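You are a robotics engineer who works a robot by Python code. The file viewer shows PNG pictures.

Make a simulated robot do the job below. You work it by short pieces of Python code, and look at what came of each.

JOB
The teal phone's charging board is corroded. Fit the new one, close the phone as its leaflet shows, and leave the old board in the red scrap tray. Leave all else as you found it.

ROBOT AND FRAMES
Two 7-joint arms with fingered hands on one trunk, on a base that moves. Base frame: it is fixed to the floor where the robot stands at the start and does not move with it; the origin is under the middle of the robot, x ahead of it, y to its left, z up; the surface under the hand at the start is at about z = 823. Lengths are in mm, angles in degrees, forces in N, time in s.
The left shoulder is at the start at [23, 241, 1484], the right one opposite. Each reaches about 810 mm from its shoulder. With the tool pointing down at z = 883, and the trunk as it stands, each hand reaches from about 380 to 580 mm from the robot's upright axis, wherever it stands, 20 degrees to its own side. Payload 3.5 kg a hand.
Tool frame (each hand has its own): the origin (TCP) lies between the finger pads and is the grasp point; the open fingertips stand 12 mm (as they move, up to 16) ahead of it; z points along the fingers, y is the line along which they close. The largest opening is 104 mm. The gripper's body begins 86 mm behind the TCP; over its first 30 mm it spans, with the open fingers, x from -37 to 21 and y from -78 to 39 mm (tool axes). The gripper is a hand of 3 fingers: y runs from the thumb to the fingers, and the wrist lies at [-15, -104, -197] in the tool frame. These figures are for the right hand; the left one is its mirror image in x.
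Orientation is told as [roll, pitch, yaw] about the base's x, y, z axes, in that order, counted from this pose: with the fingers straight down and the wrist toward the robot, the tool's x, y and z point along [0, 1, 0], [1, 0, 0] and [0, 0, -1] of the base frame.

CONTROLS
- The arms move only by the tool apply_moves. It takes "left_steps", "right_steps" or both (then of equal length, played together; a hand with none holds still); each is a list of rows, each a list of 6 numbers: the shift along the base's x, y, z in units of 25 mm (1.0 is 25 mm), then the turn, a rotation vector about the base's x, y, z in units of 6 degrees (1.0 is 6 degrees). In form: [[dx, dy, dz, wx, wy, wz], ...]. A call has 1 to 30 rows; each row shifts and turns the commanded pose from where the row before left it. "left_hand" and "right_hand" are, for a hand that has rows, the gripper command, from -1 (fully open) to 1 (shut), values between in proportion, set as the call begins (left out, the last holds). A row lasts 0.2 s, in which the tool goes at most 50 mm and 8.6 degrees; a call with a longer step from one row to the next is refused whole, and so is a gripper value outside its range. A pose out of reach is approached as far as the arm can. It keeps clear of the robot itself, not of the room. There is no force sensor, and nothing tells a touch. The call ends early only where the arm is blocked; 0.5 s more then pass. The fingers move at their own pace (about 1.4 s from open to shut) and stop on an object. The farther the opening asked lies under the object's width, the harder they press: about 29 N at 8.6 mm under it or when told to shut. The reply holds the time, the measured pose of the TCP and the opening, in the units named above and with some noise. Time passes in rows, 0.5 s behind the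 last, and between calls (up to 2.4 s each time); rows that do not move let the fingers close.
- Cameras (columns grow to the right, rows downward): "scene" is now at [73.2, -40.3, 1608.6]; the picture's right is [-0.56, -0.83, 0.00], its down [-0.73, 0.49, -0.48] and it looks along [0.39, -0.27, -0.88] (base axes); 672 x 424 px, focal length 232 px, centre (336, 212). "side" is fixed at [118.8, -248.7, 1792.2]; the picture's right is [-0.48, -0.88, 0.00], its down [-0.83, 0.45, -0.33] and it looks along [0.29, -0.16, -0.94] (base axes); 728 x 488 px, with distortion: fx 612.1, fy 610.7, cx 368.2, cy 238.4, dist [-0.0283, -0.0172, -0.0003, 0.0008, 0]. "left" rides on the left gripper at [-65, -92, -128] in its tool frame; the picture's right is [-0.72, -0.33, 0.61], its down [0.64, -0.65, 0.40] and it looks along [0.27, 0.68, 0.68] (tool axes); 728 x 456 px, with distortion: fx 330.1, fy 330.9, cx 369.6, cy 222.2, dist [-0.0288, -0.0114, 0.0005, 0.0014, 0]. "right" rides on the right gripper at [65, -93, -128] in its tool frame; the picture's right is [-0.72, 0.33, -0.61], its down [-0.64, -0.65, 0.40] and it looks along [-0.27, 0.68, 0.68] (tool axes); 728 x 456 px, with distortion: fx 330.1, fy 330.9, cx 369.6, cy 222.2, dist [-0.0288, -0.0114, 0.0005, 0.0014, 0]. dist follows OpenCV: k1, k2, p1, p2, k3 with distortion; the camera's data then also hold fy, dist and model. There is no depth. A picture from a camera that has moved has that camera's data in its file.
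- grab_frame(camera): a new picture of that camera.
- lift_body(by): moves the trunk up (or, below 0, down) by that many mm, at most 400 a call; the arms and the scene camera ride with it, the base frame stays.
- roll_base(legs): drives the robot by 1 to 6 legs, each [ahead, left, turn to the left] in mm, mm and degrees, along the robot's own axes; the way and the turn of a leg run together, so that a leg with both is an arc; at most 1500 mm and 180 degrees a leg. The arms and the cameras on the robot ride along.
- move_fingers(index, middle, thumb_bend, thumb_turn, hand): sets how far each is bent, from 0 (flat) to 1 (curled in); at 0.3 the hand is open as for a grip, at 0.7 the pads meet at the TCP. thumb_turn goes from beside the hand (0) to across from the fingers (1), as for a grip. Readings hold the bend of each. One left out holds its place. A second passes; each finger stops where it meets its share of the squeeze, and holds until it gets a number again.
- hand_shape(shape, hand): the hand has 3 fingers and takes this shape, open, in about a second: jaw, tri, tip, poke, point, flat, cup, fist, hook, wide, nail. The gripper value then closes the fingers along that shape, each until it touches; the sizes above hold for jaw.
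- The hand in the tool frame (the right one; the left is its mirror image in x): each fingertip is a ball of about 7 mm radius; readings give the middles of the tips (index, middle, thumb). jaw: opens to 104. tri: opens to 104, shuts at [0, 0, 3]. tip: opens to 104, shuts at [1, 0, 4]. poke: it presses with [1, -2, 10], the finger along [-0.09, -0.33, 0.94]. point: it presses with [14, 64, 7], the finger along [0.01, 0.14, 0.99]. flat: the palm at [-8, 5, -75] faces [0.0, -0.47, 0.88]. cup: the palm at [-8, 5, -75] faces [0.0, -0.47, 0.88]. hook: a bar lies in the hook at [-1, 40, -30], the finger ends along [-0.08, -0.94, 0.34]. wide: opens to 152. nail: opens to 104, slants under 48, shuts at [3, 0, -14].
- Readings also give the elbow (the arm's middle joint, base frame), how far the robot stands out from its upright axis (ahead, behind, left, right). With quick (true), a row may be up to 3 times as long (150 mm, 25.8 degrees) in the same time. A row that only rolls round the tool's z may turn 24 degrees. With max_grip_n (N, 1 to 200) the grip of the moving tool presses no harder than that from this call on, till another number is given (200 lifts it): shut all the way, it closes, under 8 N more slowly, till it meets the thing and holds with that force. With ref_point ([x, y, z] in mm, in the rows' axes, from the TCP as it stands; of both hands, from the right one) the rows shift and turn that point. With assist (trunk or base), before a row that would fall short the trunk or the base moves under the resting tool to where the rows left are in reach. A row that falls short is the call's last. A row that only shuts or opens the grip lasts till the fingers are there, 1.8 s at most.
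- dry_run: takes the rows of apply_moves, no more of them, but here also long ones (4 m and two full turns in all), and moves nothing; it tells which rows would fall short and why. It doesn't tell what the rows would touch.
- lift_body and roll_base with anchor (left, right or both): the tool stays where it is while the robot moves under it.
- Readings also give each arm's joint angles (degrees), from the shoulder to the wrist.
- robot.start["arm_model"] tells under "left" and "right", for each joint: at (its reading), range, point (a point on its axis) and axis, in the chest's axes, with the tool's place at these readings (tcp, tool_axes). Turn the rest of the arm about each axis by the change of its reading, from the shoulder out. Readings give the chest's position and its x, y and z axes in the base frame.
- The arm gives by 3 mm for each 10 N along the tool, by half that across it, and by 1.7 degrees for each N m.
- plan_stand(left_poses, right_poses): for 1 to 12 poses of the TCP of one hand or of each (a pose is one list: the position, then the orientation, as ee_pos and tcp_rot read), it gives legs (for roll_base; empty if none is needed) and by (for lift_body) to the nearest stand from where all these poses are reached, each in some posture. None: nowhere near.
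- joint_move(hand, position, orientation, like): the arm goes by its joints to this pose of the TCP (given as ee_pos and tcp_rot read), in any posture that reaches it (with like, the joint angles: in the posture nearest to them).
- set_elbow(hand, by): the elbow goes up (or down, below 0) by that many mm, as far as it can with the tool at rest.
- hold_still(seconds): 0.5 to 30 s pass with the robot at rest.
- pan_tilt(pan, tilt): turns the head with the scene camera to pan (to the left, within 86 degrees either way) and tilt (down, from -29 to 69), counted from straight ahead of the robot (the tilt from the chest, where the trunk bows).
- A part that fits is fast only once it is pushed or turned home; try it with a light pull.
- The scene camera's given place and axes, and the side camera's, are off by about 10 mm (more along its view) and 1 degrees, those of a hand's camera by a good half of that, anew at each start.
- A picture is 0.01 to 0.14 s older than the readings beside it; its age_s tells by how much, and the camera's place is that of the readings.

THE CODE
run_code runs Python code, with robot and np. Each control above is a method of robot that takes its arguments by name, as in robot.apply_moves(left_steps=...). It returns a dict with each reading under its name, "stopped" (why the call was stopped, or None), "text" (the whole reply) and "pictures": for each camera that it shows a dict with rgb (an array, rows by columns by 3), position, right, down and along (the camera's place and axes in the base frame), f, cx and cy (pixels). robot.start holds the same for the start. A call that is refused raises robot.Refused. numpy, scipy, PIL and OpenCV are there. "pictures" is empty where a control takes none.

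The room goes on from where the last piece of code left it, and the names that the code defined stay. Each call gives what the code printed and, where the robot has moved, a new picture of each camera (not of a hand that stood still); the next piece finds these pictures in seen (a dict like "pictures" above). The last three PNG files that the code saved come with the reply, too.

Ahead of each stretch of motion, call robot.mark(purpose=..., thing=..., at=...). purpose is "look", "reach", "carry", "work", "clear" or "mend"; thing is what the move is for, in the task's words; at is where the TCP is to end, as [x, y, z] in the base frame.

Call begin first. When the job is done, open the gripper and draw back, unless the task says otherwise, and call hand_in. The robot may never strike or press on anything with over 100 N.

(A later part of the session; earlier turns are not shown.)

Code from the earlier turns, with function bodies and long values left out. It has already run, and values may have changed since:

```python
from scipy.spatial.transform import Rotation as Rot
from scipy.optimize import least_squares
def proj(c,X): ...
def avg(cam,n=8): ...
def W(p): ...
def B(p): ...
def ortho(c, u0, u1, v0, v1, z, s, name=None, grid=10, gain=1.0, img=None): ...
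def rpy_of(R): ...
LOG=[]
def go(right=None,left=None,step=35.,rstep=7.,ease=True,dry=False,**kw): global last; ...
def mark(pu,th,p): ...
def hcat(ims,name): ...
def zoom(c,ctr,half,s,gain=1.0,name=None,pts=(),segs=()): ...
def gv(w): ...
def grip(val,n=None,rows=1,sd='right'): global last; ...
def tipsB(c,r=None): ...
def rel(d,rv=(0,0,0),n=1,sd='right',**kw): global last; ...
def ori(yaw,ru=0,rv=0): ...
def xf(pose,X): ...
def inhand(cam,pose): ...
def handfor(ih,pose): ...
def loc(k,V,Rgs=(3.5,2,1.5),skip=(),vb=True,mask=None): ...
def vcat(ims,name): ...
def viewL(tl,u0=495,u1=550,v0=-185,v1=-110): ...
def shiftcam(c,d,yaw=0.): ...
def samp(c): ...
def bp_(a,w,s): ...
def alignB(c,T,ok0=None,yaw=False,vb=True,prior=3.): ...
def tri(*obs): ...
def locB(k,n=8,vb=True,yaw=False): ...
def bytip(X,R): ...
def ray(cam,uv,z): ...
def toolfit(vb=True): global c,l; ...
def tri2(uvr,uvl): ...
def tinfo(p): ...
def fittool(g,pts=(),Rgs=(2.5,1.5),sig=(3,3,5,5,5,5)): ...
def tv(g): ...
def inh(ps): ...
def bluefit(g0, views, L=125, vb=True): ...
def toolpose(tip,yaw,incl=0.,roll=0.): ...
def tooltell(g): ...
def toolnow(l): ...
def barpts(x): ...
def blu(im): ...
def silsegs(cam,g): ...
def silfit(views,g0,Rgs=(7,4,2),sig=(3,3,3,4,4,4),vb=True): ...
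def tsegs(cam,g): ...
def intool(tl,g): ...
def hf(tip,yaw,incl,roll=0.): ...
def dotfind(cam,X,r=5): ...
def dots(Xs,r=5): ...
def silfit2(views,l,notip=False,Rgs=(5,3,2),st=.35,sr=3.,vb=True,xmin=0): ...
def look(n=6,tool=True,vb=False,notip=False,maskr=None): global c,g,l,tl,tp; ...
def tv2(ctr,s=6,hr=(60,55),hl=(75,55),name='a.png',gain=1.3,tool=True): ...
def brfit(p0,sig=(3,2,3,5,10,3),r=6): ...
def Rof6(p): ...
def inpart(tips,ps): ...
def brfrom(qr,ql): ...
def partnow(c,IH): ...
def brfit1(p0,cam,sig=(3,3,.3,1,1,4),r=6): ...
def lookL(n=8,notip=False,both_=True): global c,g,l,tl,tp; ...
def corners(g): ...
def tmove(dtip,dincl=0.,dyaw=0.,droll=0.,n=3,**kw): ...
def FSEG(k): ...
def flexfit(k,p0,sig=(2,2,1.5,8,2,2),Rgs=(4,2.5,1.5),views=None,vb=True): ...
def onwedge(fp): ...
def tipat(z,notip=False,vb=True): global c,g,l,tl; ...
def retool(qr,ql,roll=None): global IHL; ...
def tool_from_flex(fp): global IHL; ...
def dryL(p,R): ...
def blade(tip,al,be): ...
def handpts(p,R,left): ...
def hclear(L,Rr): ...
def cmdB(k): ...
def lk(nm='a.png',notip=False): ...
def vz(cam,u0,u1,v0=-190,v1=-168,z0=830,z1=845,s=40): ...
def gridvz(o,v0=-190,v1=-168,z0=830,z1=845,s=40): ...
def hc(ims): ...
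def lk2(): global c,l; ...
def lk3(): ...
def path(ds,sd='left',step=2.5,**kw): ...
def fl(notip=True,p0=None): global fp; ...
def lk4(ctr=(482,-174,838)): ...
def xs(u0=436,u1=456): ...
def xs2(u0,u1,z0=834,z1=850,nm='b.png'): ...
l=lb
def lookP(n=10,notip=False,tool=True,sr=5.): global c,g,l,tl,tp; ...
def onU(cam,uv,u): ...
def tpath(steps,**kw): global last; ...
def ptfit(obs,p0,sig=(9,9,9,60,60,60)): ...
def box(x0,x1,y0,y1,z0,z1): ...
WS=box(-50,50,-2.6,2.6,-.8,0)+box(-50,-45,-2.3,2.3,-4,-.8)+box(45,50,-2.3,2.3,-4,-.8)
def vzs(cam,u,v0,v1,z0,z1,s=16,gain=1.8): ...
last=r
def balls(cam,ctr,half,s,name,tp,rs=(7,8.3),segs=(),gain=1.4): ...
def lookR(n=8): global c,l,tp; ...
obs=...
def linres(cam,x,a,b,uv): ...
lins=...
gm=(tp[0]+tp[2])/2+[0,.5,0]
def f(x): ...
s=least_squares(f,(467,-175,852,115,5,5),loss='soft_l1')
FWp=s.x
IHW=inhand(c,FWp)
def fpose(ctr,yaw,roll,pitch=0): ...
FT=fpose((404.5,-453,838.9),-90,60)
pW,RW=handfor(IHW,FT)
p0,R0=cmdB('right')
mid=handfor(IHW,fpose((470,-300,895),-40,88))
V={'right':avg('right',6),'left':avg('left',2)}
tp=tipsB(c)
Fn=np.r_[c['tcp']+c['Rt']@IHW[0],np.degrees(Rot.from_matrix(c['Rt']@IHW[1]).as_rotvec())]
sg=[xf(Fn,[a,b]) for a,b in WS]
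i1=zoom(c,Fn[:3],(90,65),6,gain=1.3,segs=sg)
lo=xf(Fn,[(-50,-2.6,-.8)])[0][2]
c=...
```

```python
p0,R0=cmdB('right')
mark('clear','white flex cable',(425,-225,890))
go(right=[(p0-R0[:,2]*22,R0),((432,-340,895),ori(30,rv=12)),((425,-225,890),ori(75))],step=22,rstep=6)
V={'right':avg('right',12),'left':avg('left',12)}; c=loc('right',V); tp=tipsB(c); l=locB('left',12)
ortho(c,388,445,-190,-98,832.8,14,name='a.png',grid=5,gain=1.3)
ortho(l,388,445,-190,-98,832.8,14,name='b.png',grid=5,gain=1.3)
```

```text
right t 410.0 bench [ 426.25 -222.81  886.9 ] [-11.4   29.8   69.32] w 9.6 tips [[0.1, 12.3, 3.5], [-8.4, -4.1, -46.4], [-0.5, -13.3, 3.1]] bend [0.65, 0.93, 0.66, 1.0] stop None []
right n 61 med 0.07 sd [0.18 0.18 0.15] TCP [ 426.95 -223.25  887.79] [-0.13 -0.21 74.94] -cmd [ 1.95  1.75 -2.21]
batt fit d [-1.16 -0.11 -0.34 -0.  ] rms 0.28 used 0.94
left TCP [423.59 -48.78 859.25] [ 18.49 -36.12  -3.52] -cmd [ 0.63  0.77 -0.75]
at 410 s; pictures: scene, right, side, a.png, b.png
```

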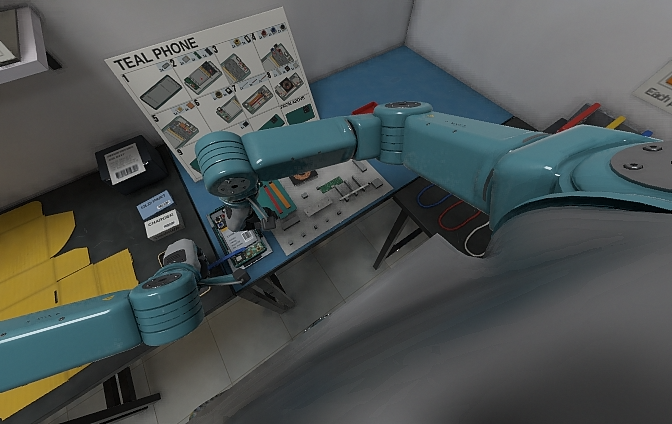

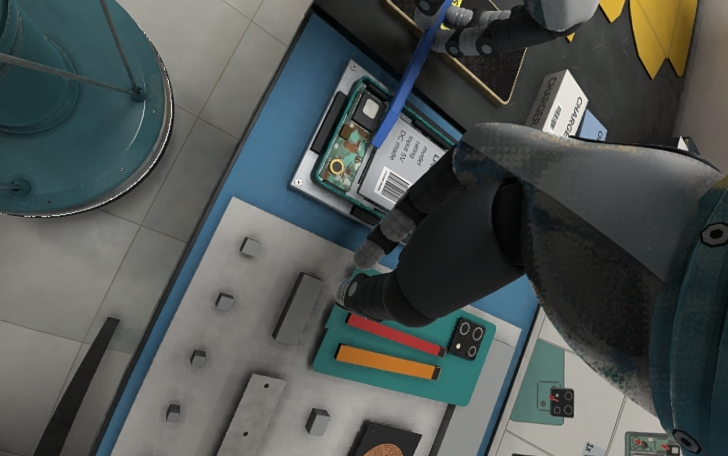

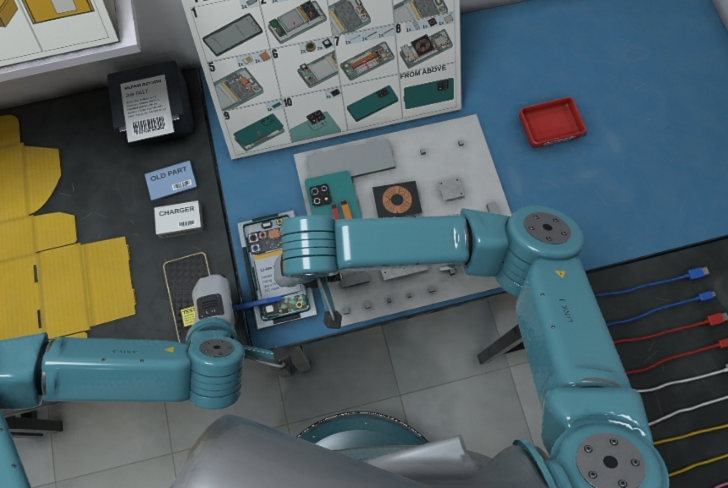

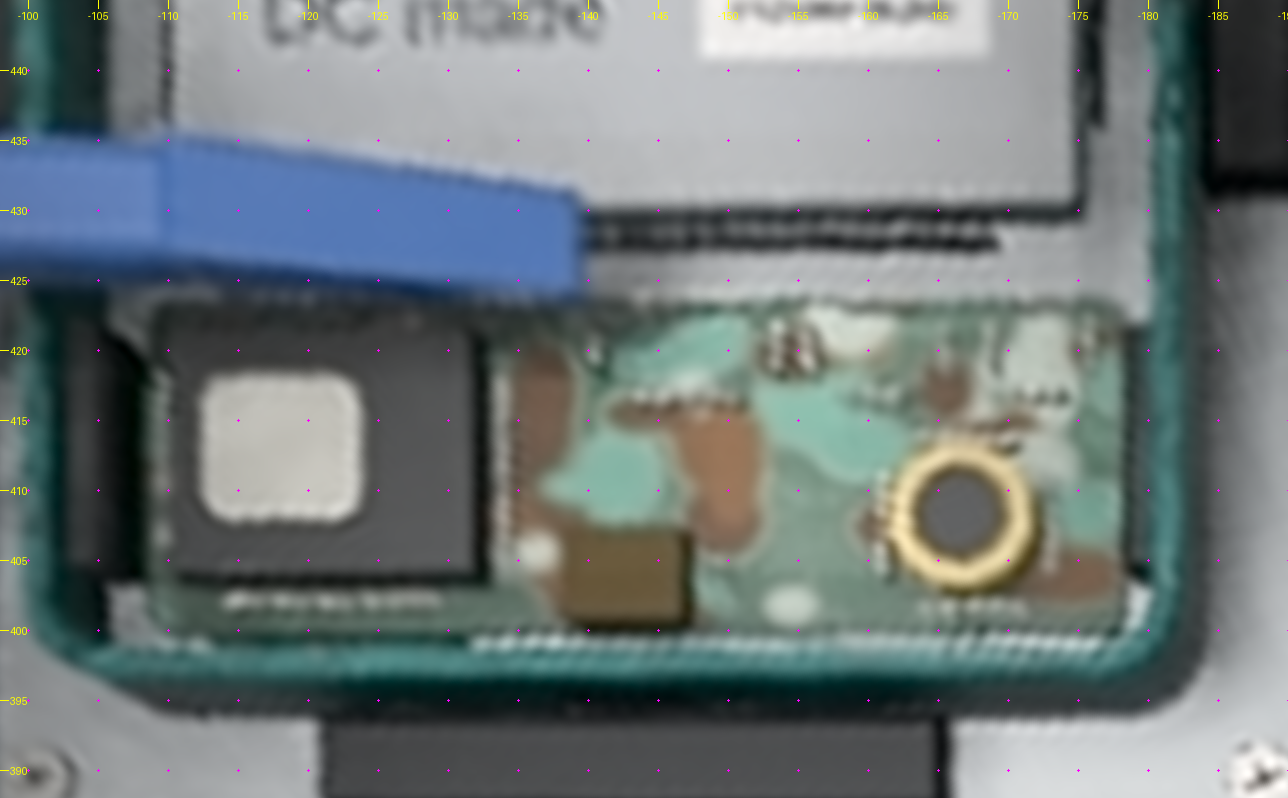

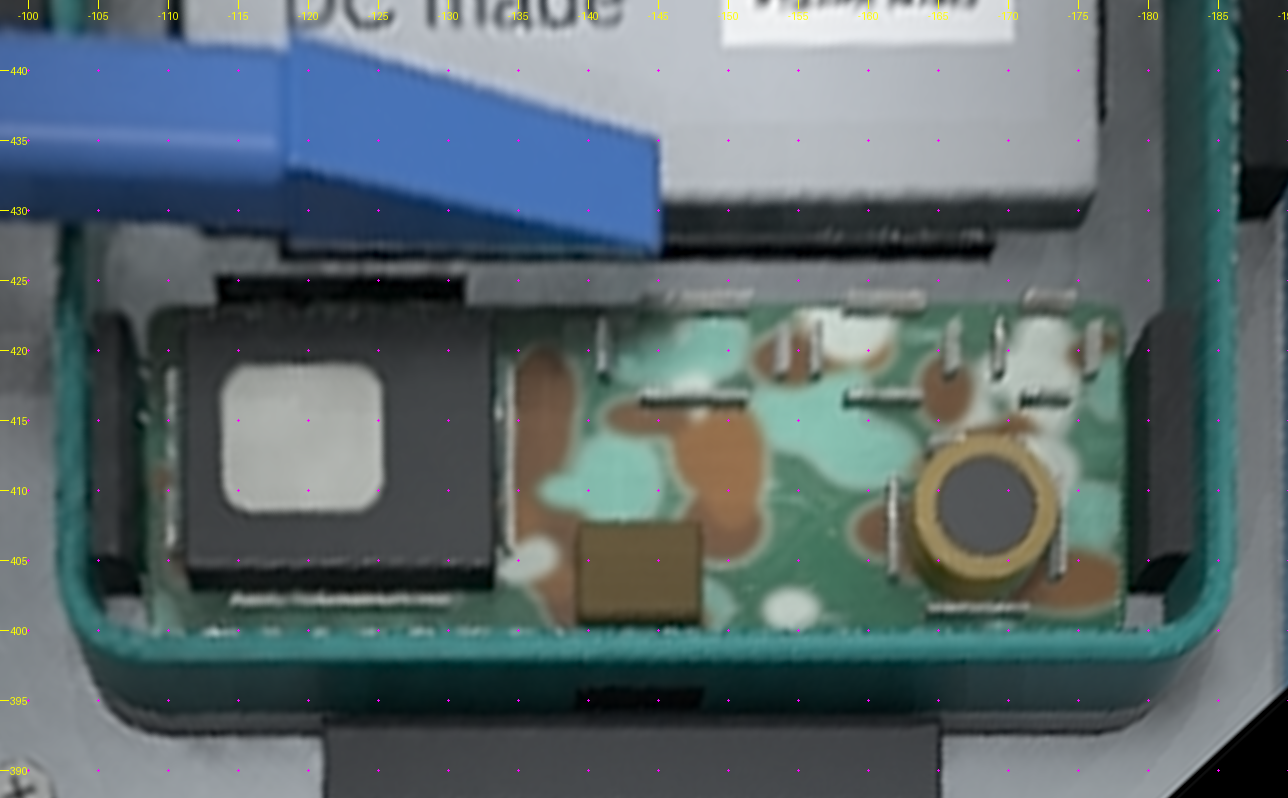

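```python
print(B(l['position']),B(c['position']))
g=silfit2([c,l],l,notip=False,st=.5,sr=5.,Rgs=(6,4,3,2))
i1=zoom(c,g[:3],(22,18),20,gain=1.3); i2=zoom(l,g[:3],(22,18),20,gain=1.3); hcat([i1,i2],'a.png')
i1=zoom(c,(426,-170,832),(22,18),20,gain=1.3); i2=zoom(l,(426,-170,832),(22,18),20,gain=1.3); hcat([i1,i2],'b.png')
for inc in(42,8):
    p,R=hf((424.5,-140,832),0,inc,-4.6); print(p,rpy_of(R)); dryL(p,R); print(hclear((p,R),cmdB('right')))
```

```text
[ 329.45 -130.65  962.81] [ 334.98 -222.25 1039.48]
sil n [58, 64] med 0.29 x [-0.51  1.13 -1.12 -0.87 -0.6   0.35] tool tip [ 422.95 -143.9   843.19] yaw 90.6 incl 3.7 roll -0.3
origin (352, 128) s 20; origin (528, 152) s 20; origin (333, 165) s 20; origin (587, 115) s 20; [ 490.58 -143.51  902.88] [  59.37  -22.21 -112.35]
(np.float64(-52.0), (np.int64(3), np.int64(3)), array([ 426., -152.,  980.]), array([ 435., -166.,  971.]))
[ 518.92 -143.51  853.81] [ 22.4  -30.68 -95.37]
(np.float64(7.0), (np.int64(3), np.int64(3)), array([ 508., -152.,  954.]), array([ 435., -166.,  971.]))
at 410 s; pictures: scene, side, a.png, b.png
```

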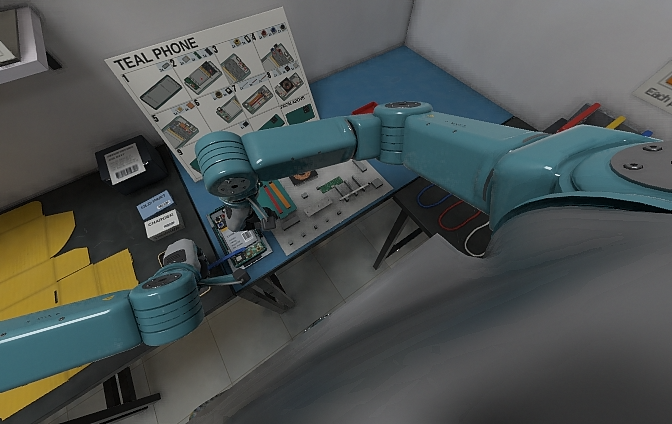

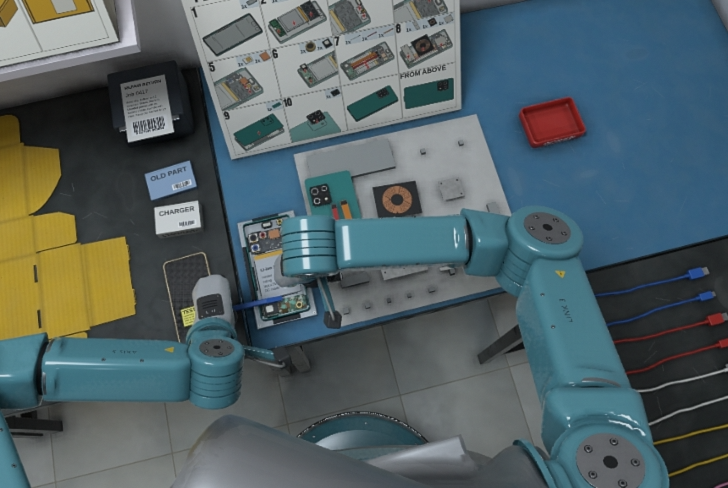

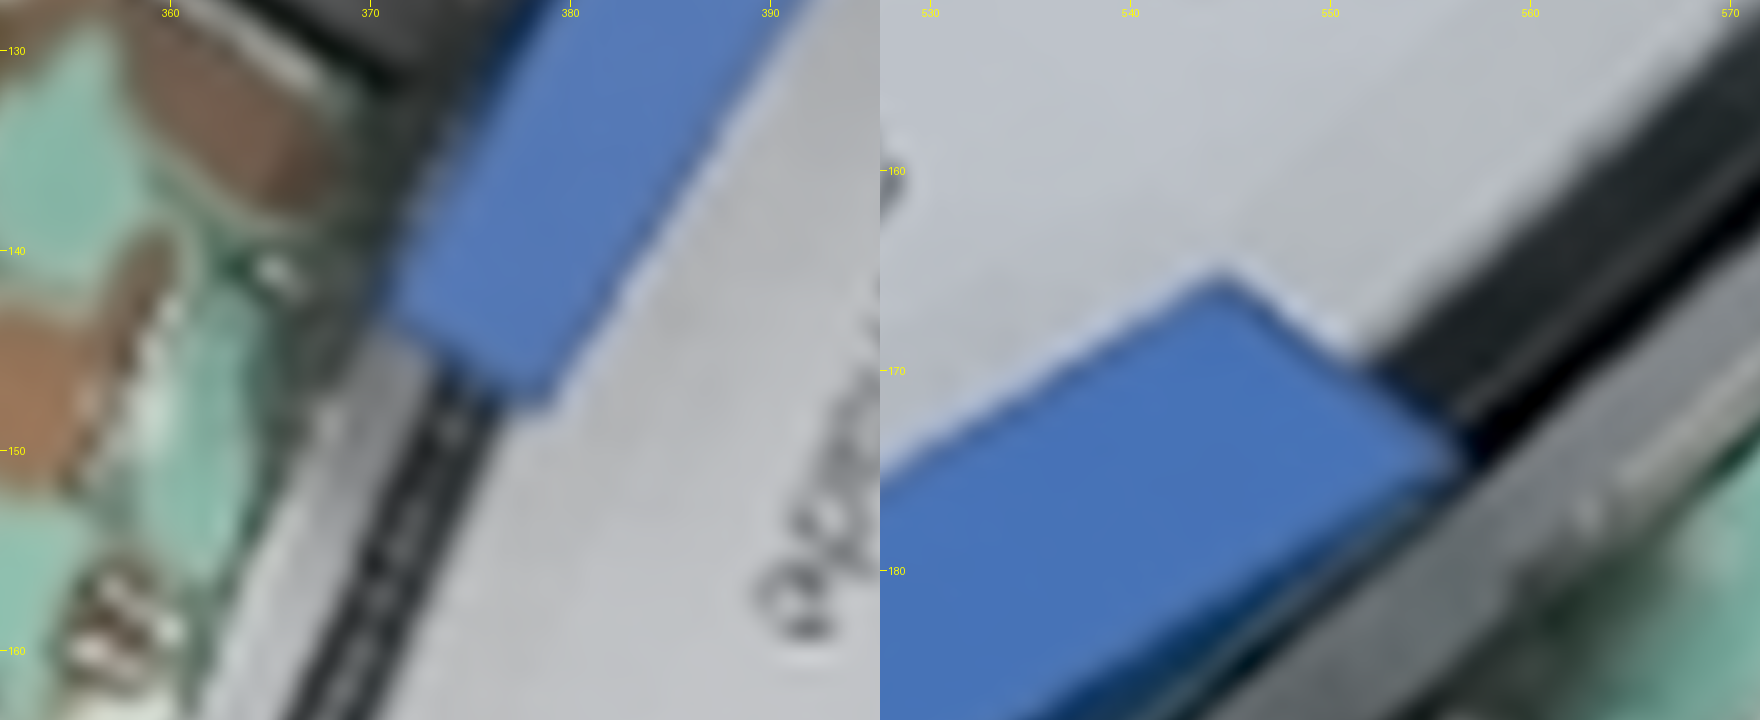

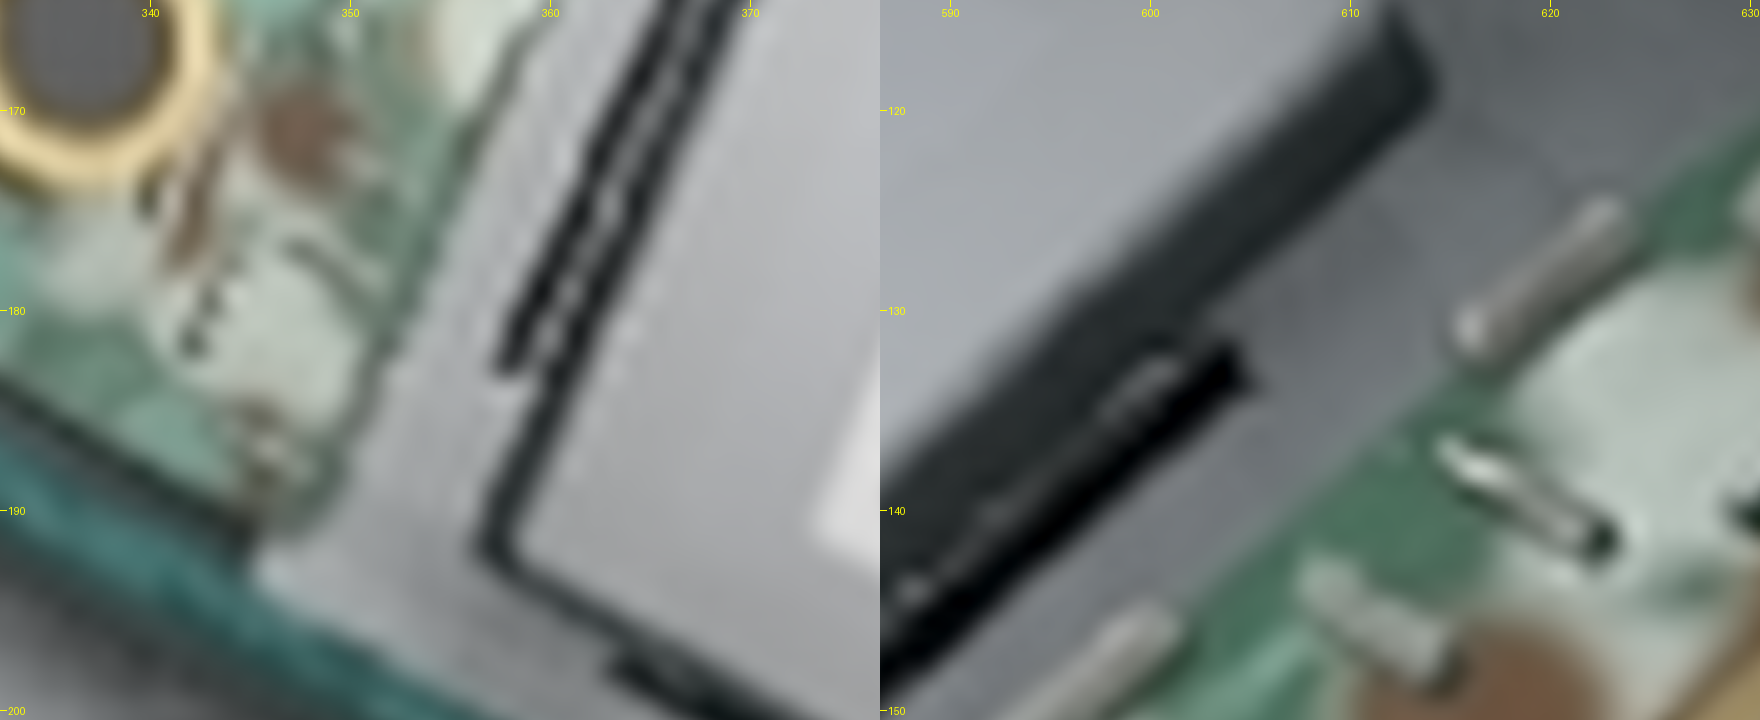

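```python
print('rib base',tri2((357.3,183.3),(605.3,133.6)),'batt bottom',tri2((356.2,192),(614.5,119)),'rib top',tri2((358.6,183.6),(603.8,131.5)))
A=[tri2((369.8,143.3),(557,174.7)),tri2((378.8,148.3),(544.6,164.8))]; print(A,corners(g))
print(l['tcp'],toolnow(l)[:3])
for inc in(42,8):
    p,R=hf((424.5,-140,832),0,inc,-2); print(dryL(p,R))
    for pr,Rr in(((450,-245,875),ori(90,ru=25)),((440,-235,875),ori(80,ru=30)),((412,-152,843),ori(90,ru=25)),((412,-152,843),ori(90,ru=20,rv=-15)),((412,-152,843),ori(45,ru=20,rv=-15))): print(inc,pr,hclear((p,R),(np.array(pr),Rr)))
```

```text
rib base (array([ 427.92, -169.16,  831.04]), [0.19, 0.19]) batt bottom (array([ 429.29, -175.28,  832.38]), [0.17, 0.17]) rib top (array([ 428.35, -169.2 ,  832.23]), [0.23, 0.23])
[(array([ 419.1 , -144.02,  843.1 ]), [0.0, 0.0]), (array([ 426.12, -143.86,  844.14]), [0.07, 0.07])] [[ 426.5  -143.87  843.17]
 [ 419.4  -143.94  843.2 ]]
[423.59 -48.78 859.25] [ 421.28 -144.4   843.27]
every row is in reach
left fingertips at the last pose, as now bent (base frame): [[435.0, -269.0, 894.0], [448.0, -273.0, 908.0], [443.0, -253.0, 899.0]]
42 (450, -245, 875) (np.float64(-10.0), (np.int64(1), np.int64(1)), array([ 462., -176.,  933.]), array([ 447., -206.,  911.]))
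42 (440, -235, 875) (np.float64(-16.0), (np.int64(1), np.int64(1)), array([ 462., -176.,  933.]), array([ 446., -200.,  914.]))
42 (412, -152, 843) (np.float64(-24.0), (np.int64(3), np.int64(3)), array([ 426., -147.,  980.]), array([ 406., -132.,  942.]))
42 (412, -152, 843) (np.float64(-7.0), (np.int64(4), np.int64(3)), array([427., -93., 977.]), array([ 383., -123.,  935.]))
42 (412, -152, 843) (np.float64(-31.0), (np.int64(3), np.int64(3)), array([ 426., -147.,  980.]), array([ 426., -138.,  942.]))
every row is in reach
left fingertips at the last pose, as now bent (base frame): [[458.0, -275.0, 848.0], [476.0, -280.0, 852.0], [468.0, -260.0, 849.0]]
8 (450, -245, 875) (np.float64(23.0), (np.int64(1), np.int64(1)), array([ 512., -176.,  895.]), array([ 447., -206.,  911.]))
8 (440, -235, 875) (np.float64(23.0), (np.int64(1), np.int64(1)), array([ 512., -176.,  895.]), array([ 446., -200.,  914.]))
8 (412, -152, 843) (np.float64(28.0), (np.int64(7), np.int64(3)), array([430., -45., 962.]), array([ 406., -132.,  942.]))
8 (412, -152, 843) (np.float64(30.0), (np.int64(7), np.int64(3)), array([430., -45., 962.]), array([ 383., -123.,  935.]))
8 (412, -152, 843) (np.float64(14.0), (np.int64(3), np.int64(3)), array([ 508., -147.,  954.]), array([ 426., -138.,  942.]))
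at 410 s; pictures: scene, side
```

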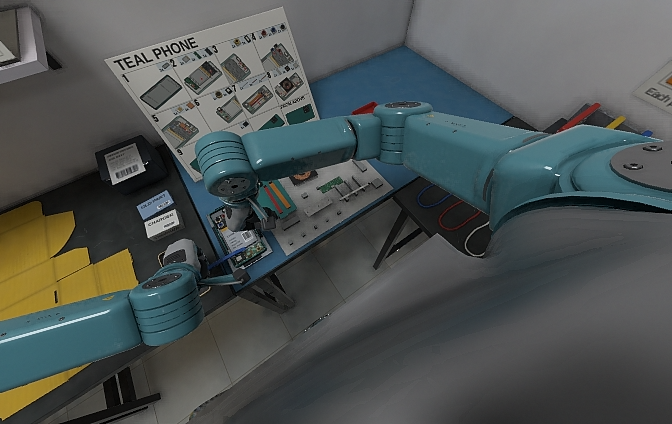

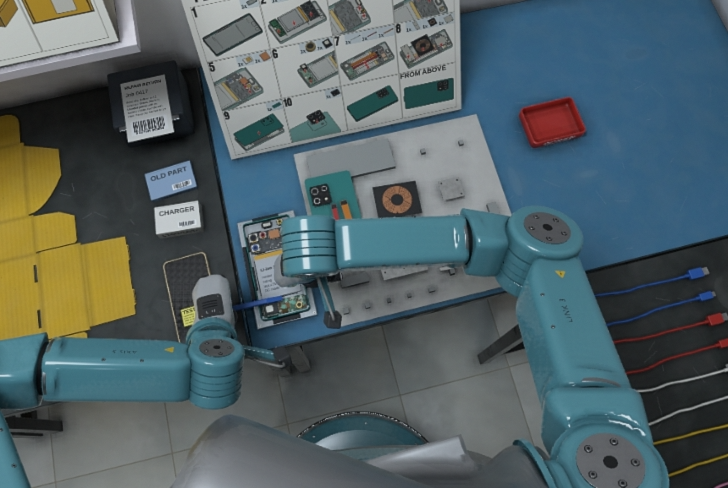

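```python
c=locB('right',10); g=silfit2([c,l],l,notip=False,st=.5,sr=5.,Rgs=(6,4,3,2)); print(toolnow(l)[:3])
if np.linalg.norm(g[:3]-toolnow(l)[:3])<2: IHL=inhand(l,g)
w1=hf((430,-135,856),50,18,-3); w2=hf((431,-140,841.5),0,42,-5)
Rw=ori(90,ru=25); pw=np.array([455,-280,875.])
print(hclear(w1,(pw,Rw)),hclear(w2,(pw,Rw)))
mark('reach','old charging board',w2[0])
go(right=[(pw+[0,0,5],Rw),(pw,Rw),(pw,Rw),(pw,Rw)],left=[w1,w2],step=14,rstep=5)
lookP(10)
i1=zoom(c,(424,-140,834),(40,30),11,gain=1.3); i2=zoom(l,(424,-140,834),(40,30),11,gain=1.3); hcat([i1,i2],'a.png')
```

```text
batt fit d [-1.29 -0.66  0.72 -0.  ] rms 0.30 used 0.36
right TCP [ 426.59 -223.52  888.39] [-0.08 -0.23 74.95] -cmd [ 1.59  1.48 -1.61]
sil n [59, 64] med 0.34 x [-0.39  0.69 -0.7  -1.15 -0.44  0.54] tool tip [ 422.8  -144.02  843.34] yaw 90.8 incl 3.9 roll -0.5
[ 421.28 -144.4   843.27]
(np.float64(100.0), (np.int64(3), np.int64(3)), array([474., -93., 991.]), array([ 449., -260.,  974.])) (np.float64(23.0), (np.int64(1), np.int64(1)), array([ 468., -177.,  942.]), array([ 452., -241.,  911.]))
right t 414.5 bench [ 455.2  -275.56  873.1 ] [-9.2   5.2  84.72] w 9.6 tips [[0.1, 12.3, 3.5], [-8.4, -4.1, -46.4], [-0.5, -13.3, 3.1]] bend [0.65, 0.93, 0.66, 1.0] stop None []
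left t 414.5 bench [ 496.49 -143.82  911.4 ] [ 45.2   -1.4  -90.18] w 2.2 tips [[-7.6, 6.1, 4.1], [10.5, 7.9, 4.0], [-1.3, -11.5, 3.2]] bend [0.7, 0.7, 0.66, 1.0] stop None []
R [ 454.49 -278.76  875.99] idx [ 456.04 -266.91  871.44] th [ 454.25 -292.31  874.2 ] | L [ 497.1  -142.78  912.87] -cmd [0.89 0.06 0.21] model [ 431.88 -140.32  841.7 ]
sil n [47, 64] med 0.17 x [-0.01 -0.1   0.53  0.25 -0.4  -2.52] tool tip [ 430.89 -136.19  842.91] yaw -3.0 incl 41.3 roll -5.1
origin (321, 89) s 11; origin (535, 121) s 11;
at 415 s; pictures: scene, right, left, side, a.png
```

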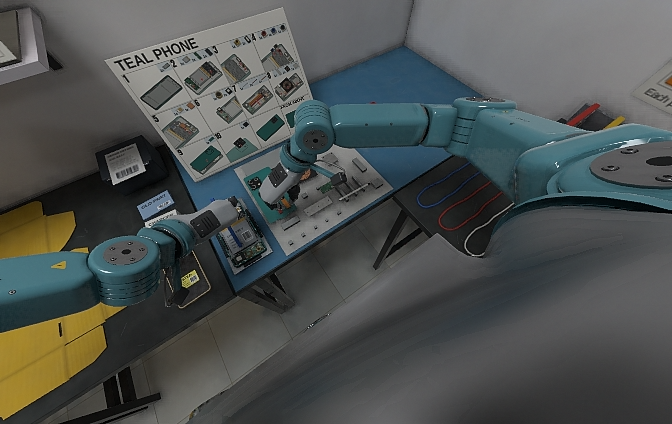

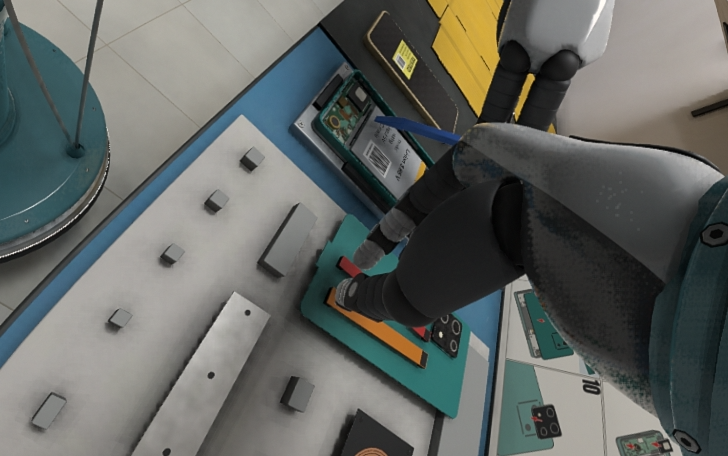

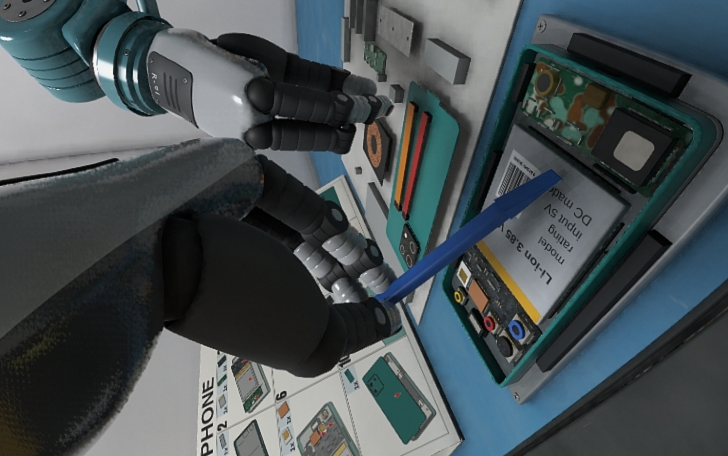

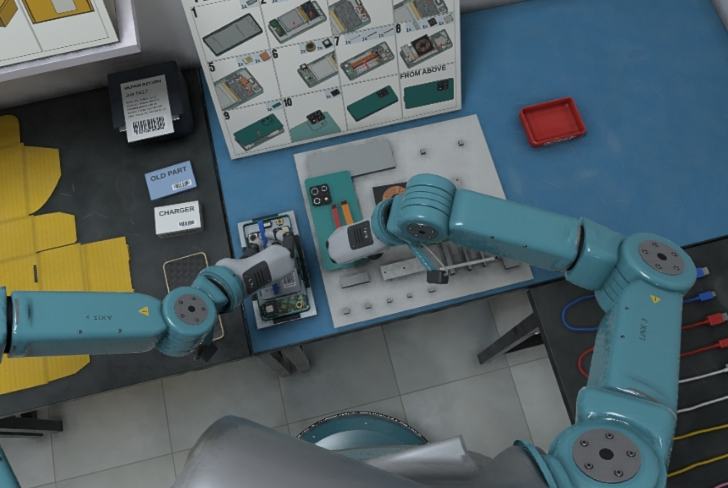

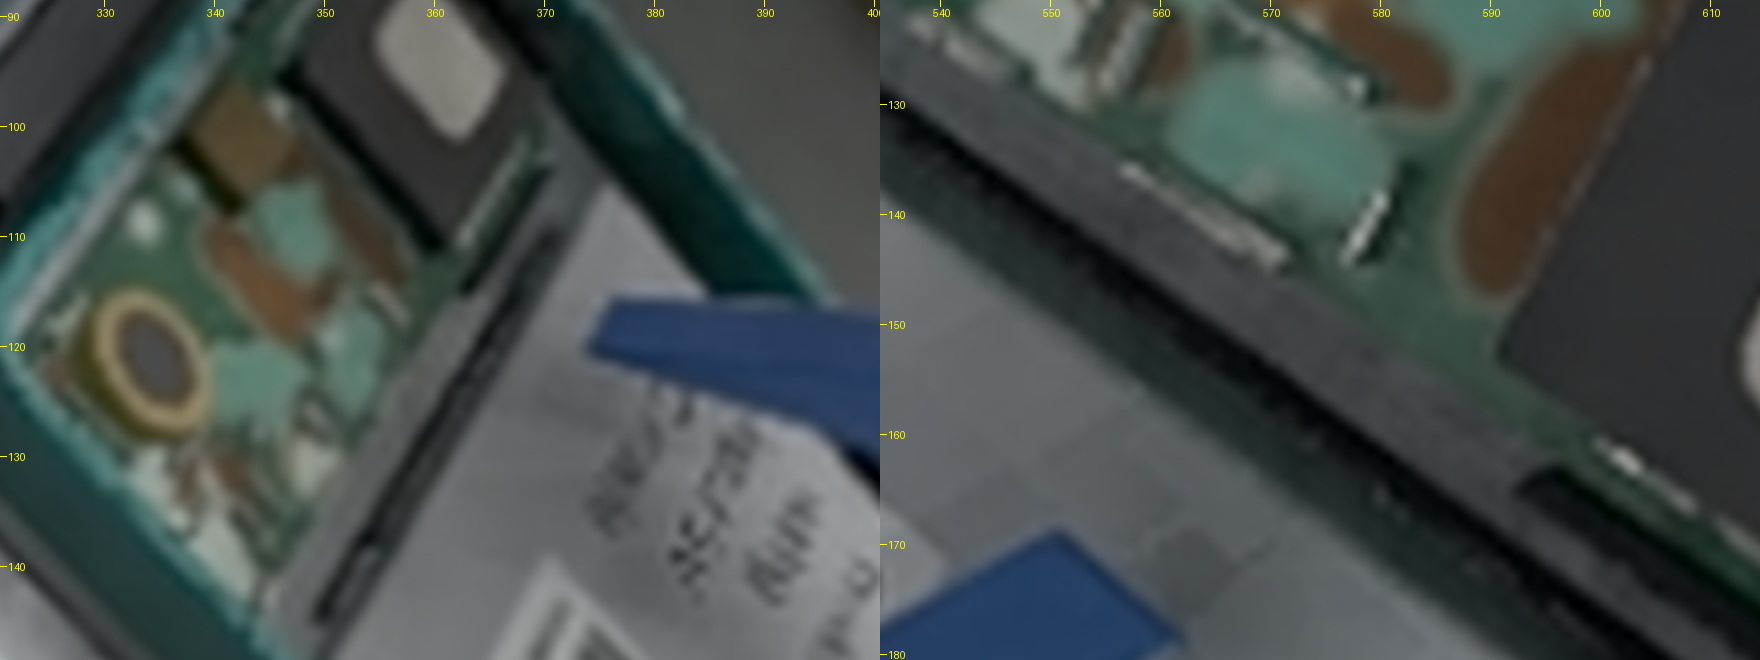

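```python
grip(1,15,rows=3,sd='left')
lookP(12)
i1=zoom(c,g[:3],(22,18),20,gain=1.5); i2=zoom(l,g[:3],(22,18),20,gain=1.5); hcat([i1,i2],'a.png')
ortho(c,388,445,-190,-98,832.8,14,name='b.png',grid=5,gain=1.5)
ortho(l,388,445,-190,-98,832.8,14,name='c.png',grid=5,gain=1.6)
print(B(l['position']),B(c['position']))
```

```text
left t 415.2 bench [ 496.65 -143.67  911.4 ] [ 45.2   -1.4  -90.18] w 2.2 tips [[-7.6, 6.1, 4.1], [10.5, 7.9, 4.0], [-1.3, -11.5, 3.2]] bend [0.7, 0.7, 0.66, 1.0] stop None []
R [ 454.68 -278.05  875.34] idx [ 456.23 -266.2   870.79] th [ 454.44 -291.6   873.56] | L [ 497.24 -142.54  912.83] -cmd [1.03 0.3  0.17] model [ 432.02 -140.1   841.66]
sil n [45, 64] med 0.19 x [-0.   -0.01  0.4   0.24 -0.41 -2.5 ] tool tip [ 431.1  -136.07  842.77] yaw -2.9 incl 41.3 roll -5.1
origin (353, 100) s 20; origin (534, 156) s 20; [364.78 -56.59 949.7 ] [ 364.67 -362.15 1002.99]
at 415 s; pictures: scene, side, a.png, b.png, c.png
```

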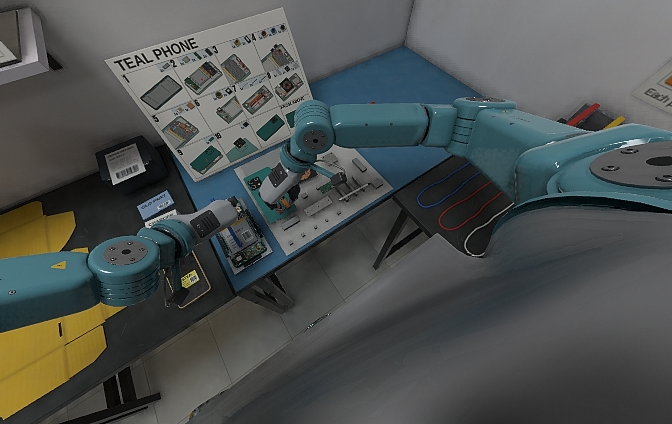

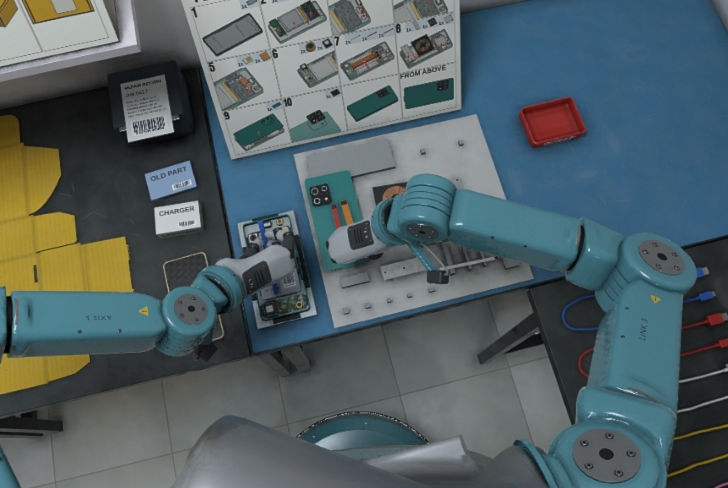

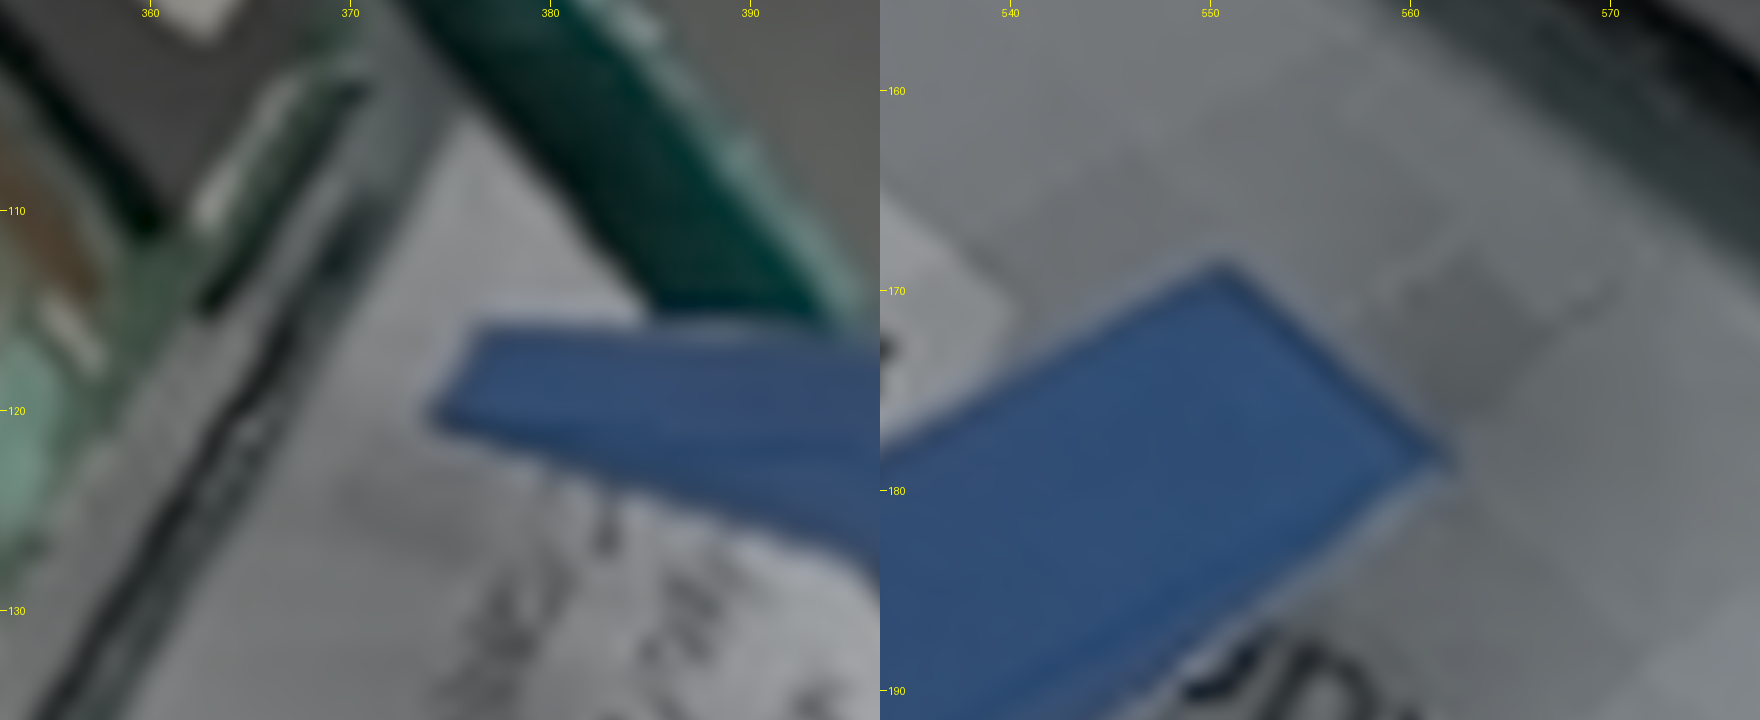

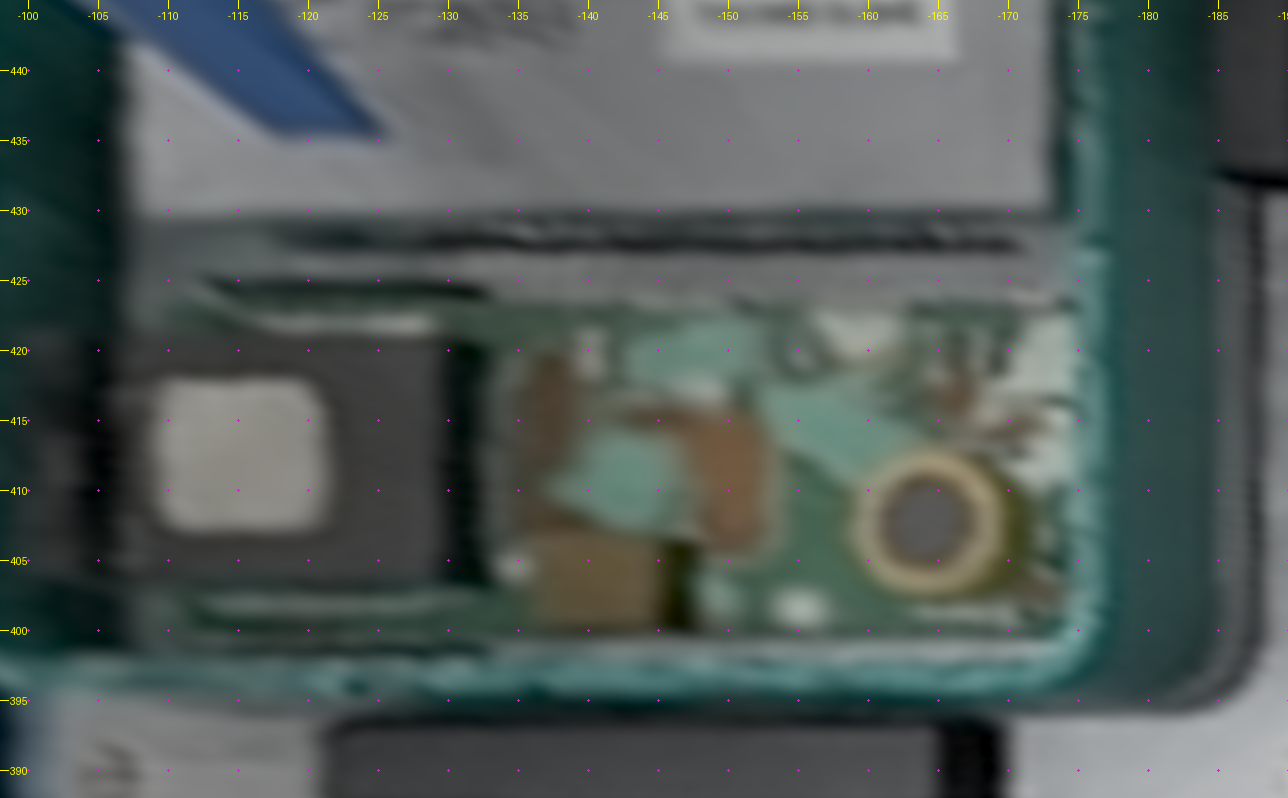

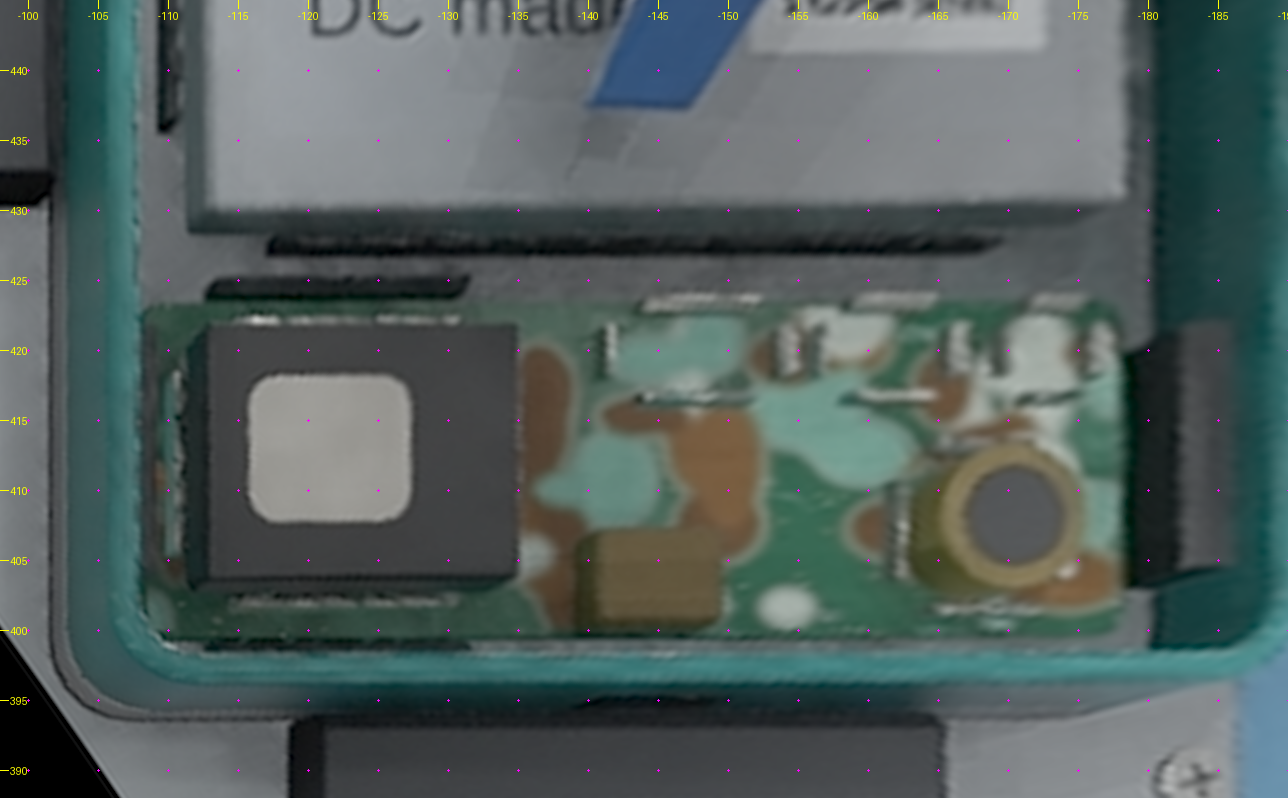

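```python
prev=None
for r in LOG:
    if r['time_s']>175:
        t=np.array(r['left_fingertips'])
        if prev is None or np.abs(t-prev).max()>.45:
            print(r['time_s'],r['left_width'],t.tolist()); prev=t
print(last['text'][-1500:])
```

```text
178.7 35.8 [[-2.5, 25.1, -14.0], [9.6, -4.9, -47.4], [-1.5, -26.6, -15.0]]
213.4 19.1 [[-3.5, 16.9, -13.9], [9.6, -4.9, -47.4], [-2.6, -17.3, -15.0]]
215.0 19.1 [[-2.7, 15.5, -13.5], [9.6, -4.9, -47.4], [-2.6, -17.3, -15.0]]
216.6 4.0 [[-4.0, 7.0, -14.2], [9.1, -4.2, -52.7], [-1.5, -12.0, -16.0]]
217.6 3.8 [[-4.0, 7.0, -14.2], [8.8, -4.2, -55.7], [-1.5, -12.0, -16.0]]
221.2 19.6 [[-3.3, 16.9, -12.9], [9.2, -4.1, -48.6], [-2.2, -18.3, -15.2]]
224.6 37.2 [[-6.3, 22.9, 4.6], [10.6, 23.8, 3.6], [-0.3, -28.7, 3.5]]
226.7 2.5 [[-7.8, 5.8, 3.9], [10.6, 5.7, 4.1], [-0.3, -12.3, 1.7]]
229.8 2.3 [[-6.3, 5.5, 3.8], [10.6, 5.7, 4.1], [-0.8, -12.0, 3.4]]
231.6 2.2 [[-6.3, 5.5, 3.8], [10.6, 5.7, 4.1], [-1.2, -12.4, 2.5]]
236.1 2.0 [[-6.3, 5.5, 3.8], [10.6, 5.7, 4.1], [-0.5, -11.7, 2.8]]
239.9 2.0 [[-6.3, 5.5, 3.8], [10.6, 5.7, 4.1], [-1.3, -11.7, 3.2]]
247.7 1.7 [[-6.3, 5.5, 3.8], [11.8, 6.5, 4.3], [1.2, -11.5, 2.9]]
263.5 2.1 [[-6.3, 5.5, 3.8], [11.2, 6.1, 4.3], [1.2, -11.5, 2.9]]
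282.8 2.1 [[-6.3, 5.5, 3.8], [11.2, 6.1, 4.3], [-0.6, -12.5, 3.0]]
287.2 0.2 [[-6.3, 5.5, 3.8], [12.4, 6.6, 4.2], [0.3, -12.4, 3.5]]
288.1 0.2 [[-6.3, 5.5, 3.8], [11.1, 6.1, 3.3], [0.3, -12.4, 3.5]]
293.9 1.1 [[-6.3, 5.5, 3.8], [11.1, 6.1, 3.3], [-1.0, -12.6, 3.3]]
296.8 2.3 [[-6.4, 3.7, 4.0], [11.1, 6.1, 3.3], [-1.0, -11.8, 2.2]]
297.7 0.6 [[-6.4, 3.7, 4.0], [11.1, 6.1, 3.3], [-0.7, -12.6, 3.3]]
298.6 0.6 [[-7.7, 6.4, 4.0], [11.1, 6.1, 3.3], [-0.7, -12.6, 3.3]]
303.0 2.1 [[-6.0, 5.5, 4.7], [11.1, 6.1, 3.3], [0.0, -12.3, 2.1]]
305.0 2.4 [[-6.4, 5.0, 3.6], [11.1, 6.1, 3.3], [0.0, -12.3, 2.1]]
309.6 2.5 [[-6.4, 5.0, 3.6], [10.3, 5.7, 4.1], [-1.0, -12.5, 3.1]]
323.1 0.8 [[-6.6, 5.1, 3.8], [12.1, 6.0, 3.6], [-1.0, -12.5, 3.1]]
329.8 0.8 [[-6.6, 5.1, 3.8], [12.1, 6.0, 3.6], [0.2, -11.7, 3.3]]
332.4 1.2 [[-6.7, 4.8, 3.0], [10.3, 4.5, 4.0], [-1.3, -12.1, 2.8]]
336.4 1.5 [[-6.7, 4.8, 3.0], [12.4, 5.8, 4.2], [-1.3, -12.1, 2.8]]
338.4 1.1 [[-6.7, 4.8, 3.0], [12.4, 5.8, 4.2], [-0.3, -13.2, 2.5]]
349.9 1.3 [[-10.1, 2.1, 3.5], [10.8, 7.3, 4.0], [0.4, -12.7, 3.1]]
351.4 1.8 [[-7.7, 4.6, 4.0], [11.1, 6.3, 3.8], [-1.3, -13.5, 3.2]]
352.5 1.8 [[-7.7, 4.6, 4.0], [11.1, 6.3, 3.8], [-1.6, -12.7, 2.9]]
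356.0 2.1 [[-7.7, 4.6, 4.0], [11.6, 5.1, 3.3], [-1.6, -12.7, 2.9]]
361.8 2.2 [[-7.7, 4.6, 4.0], [11.1, 6.3, 4.2], [-2.1, -12.1, 2.7]]
365.9 2.5 [[-7.7, 4.6, 4.0], [11.1, 6.3, 4.2], [-1.4, -11.6, 3.0]]
371.7 2.3 [[-8.4, 4.6, 4.4], [11.1, 6.3, 4.2], [-1.9, -13.2, 2.2]]
374.2 1.4 [[-8.3, 4.3, 3.1], [11.1, 6.3, 4.2], [-1.0, -11.6, 3.6]]
396.1 1.9 [[-7.6, 6.1, 4.1], [11.1, 6.3, 4.2], [-1.2, -12.8, 3.2]]
414.5 2.2 [[-7.6, 6.1, 4.1], [10.5, 7.9, 4.0], [-1.3, -11.5, 3.2]]
time_s: 415.2
left_ee_pos: [443.4, -265.9, 911.4]
left_tcp_rot: [45.2, -1.4, -105.0]
left_width: 2.2
left_shape: jaw
left_bend: [0.7, 0.7, 0.66, 1.0]
left_fingertips: [[-7.6, 6.1, 4.1], [10.5, 7.9, 4.0], [-1.3, -11.5, 3.2]]
left_joint angles: [100.7, 26.8, -129.6, 118.5, -4.6, -39.1, 47.8]
left_elbow: [397.5, 93.7, 1223.3]
right_ee_pos: [369.4, -382.9, 873.1]
right_tcp_rot: [-9.2, 5.2, 69.9]
right_width: 9.6
right_shape: tip
right_bend: [0.65, 0.93, 0.66, 1.0]
right_fingertips: [[0.1, 12.3, 3.5], [-8.4, -4.1, -46.4], [-0.5, -13.3, 3.1]]
right_joint angles: [55.8, 43.1, -66.9, 111.0, 67.1, -61.3, -28.3]
right_elbow: [113.8, -645.2, 1071.3]
left joints allow a turn about the tool's z of: [40.0, -170.0]
trunk travel left (down, up): [-316.0, 438.0]
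robot x, y, heading: [-23.2, -167.6, -14.5]
stands out: [496.0, 240.0, 429.0, 498.0]
chest position: [19.3, -178.7, 1223.8]
chest axes: [[0.9625, -0.2464, -0.1136], [0.248, 0.9688, 0.0], [0.11, -0.0282, 0.9935]]
head pan, tilt: [-34.0, 61.6]
at 415 s; pictures: none, as the robot has not moved
```

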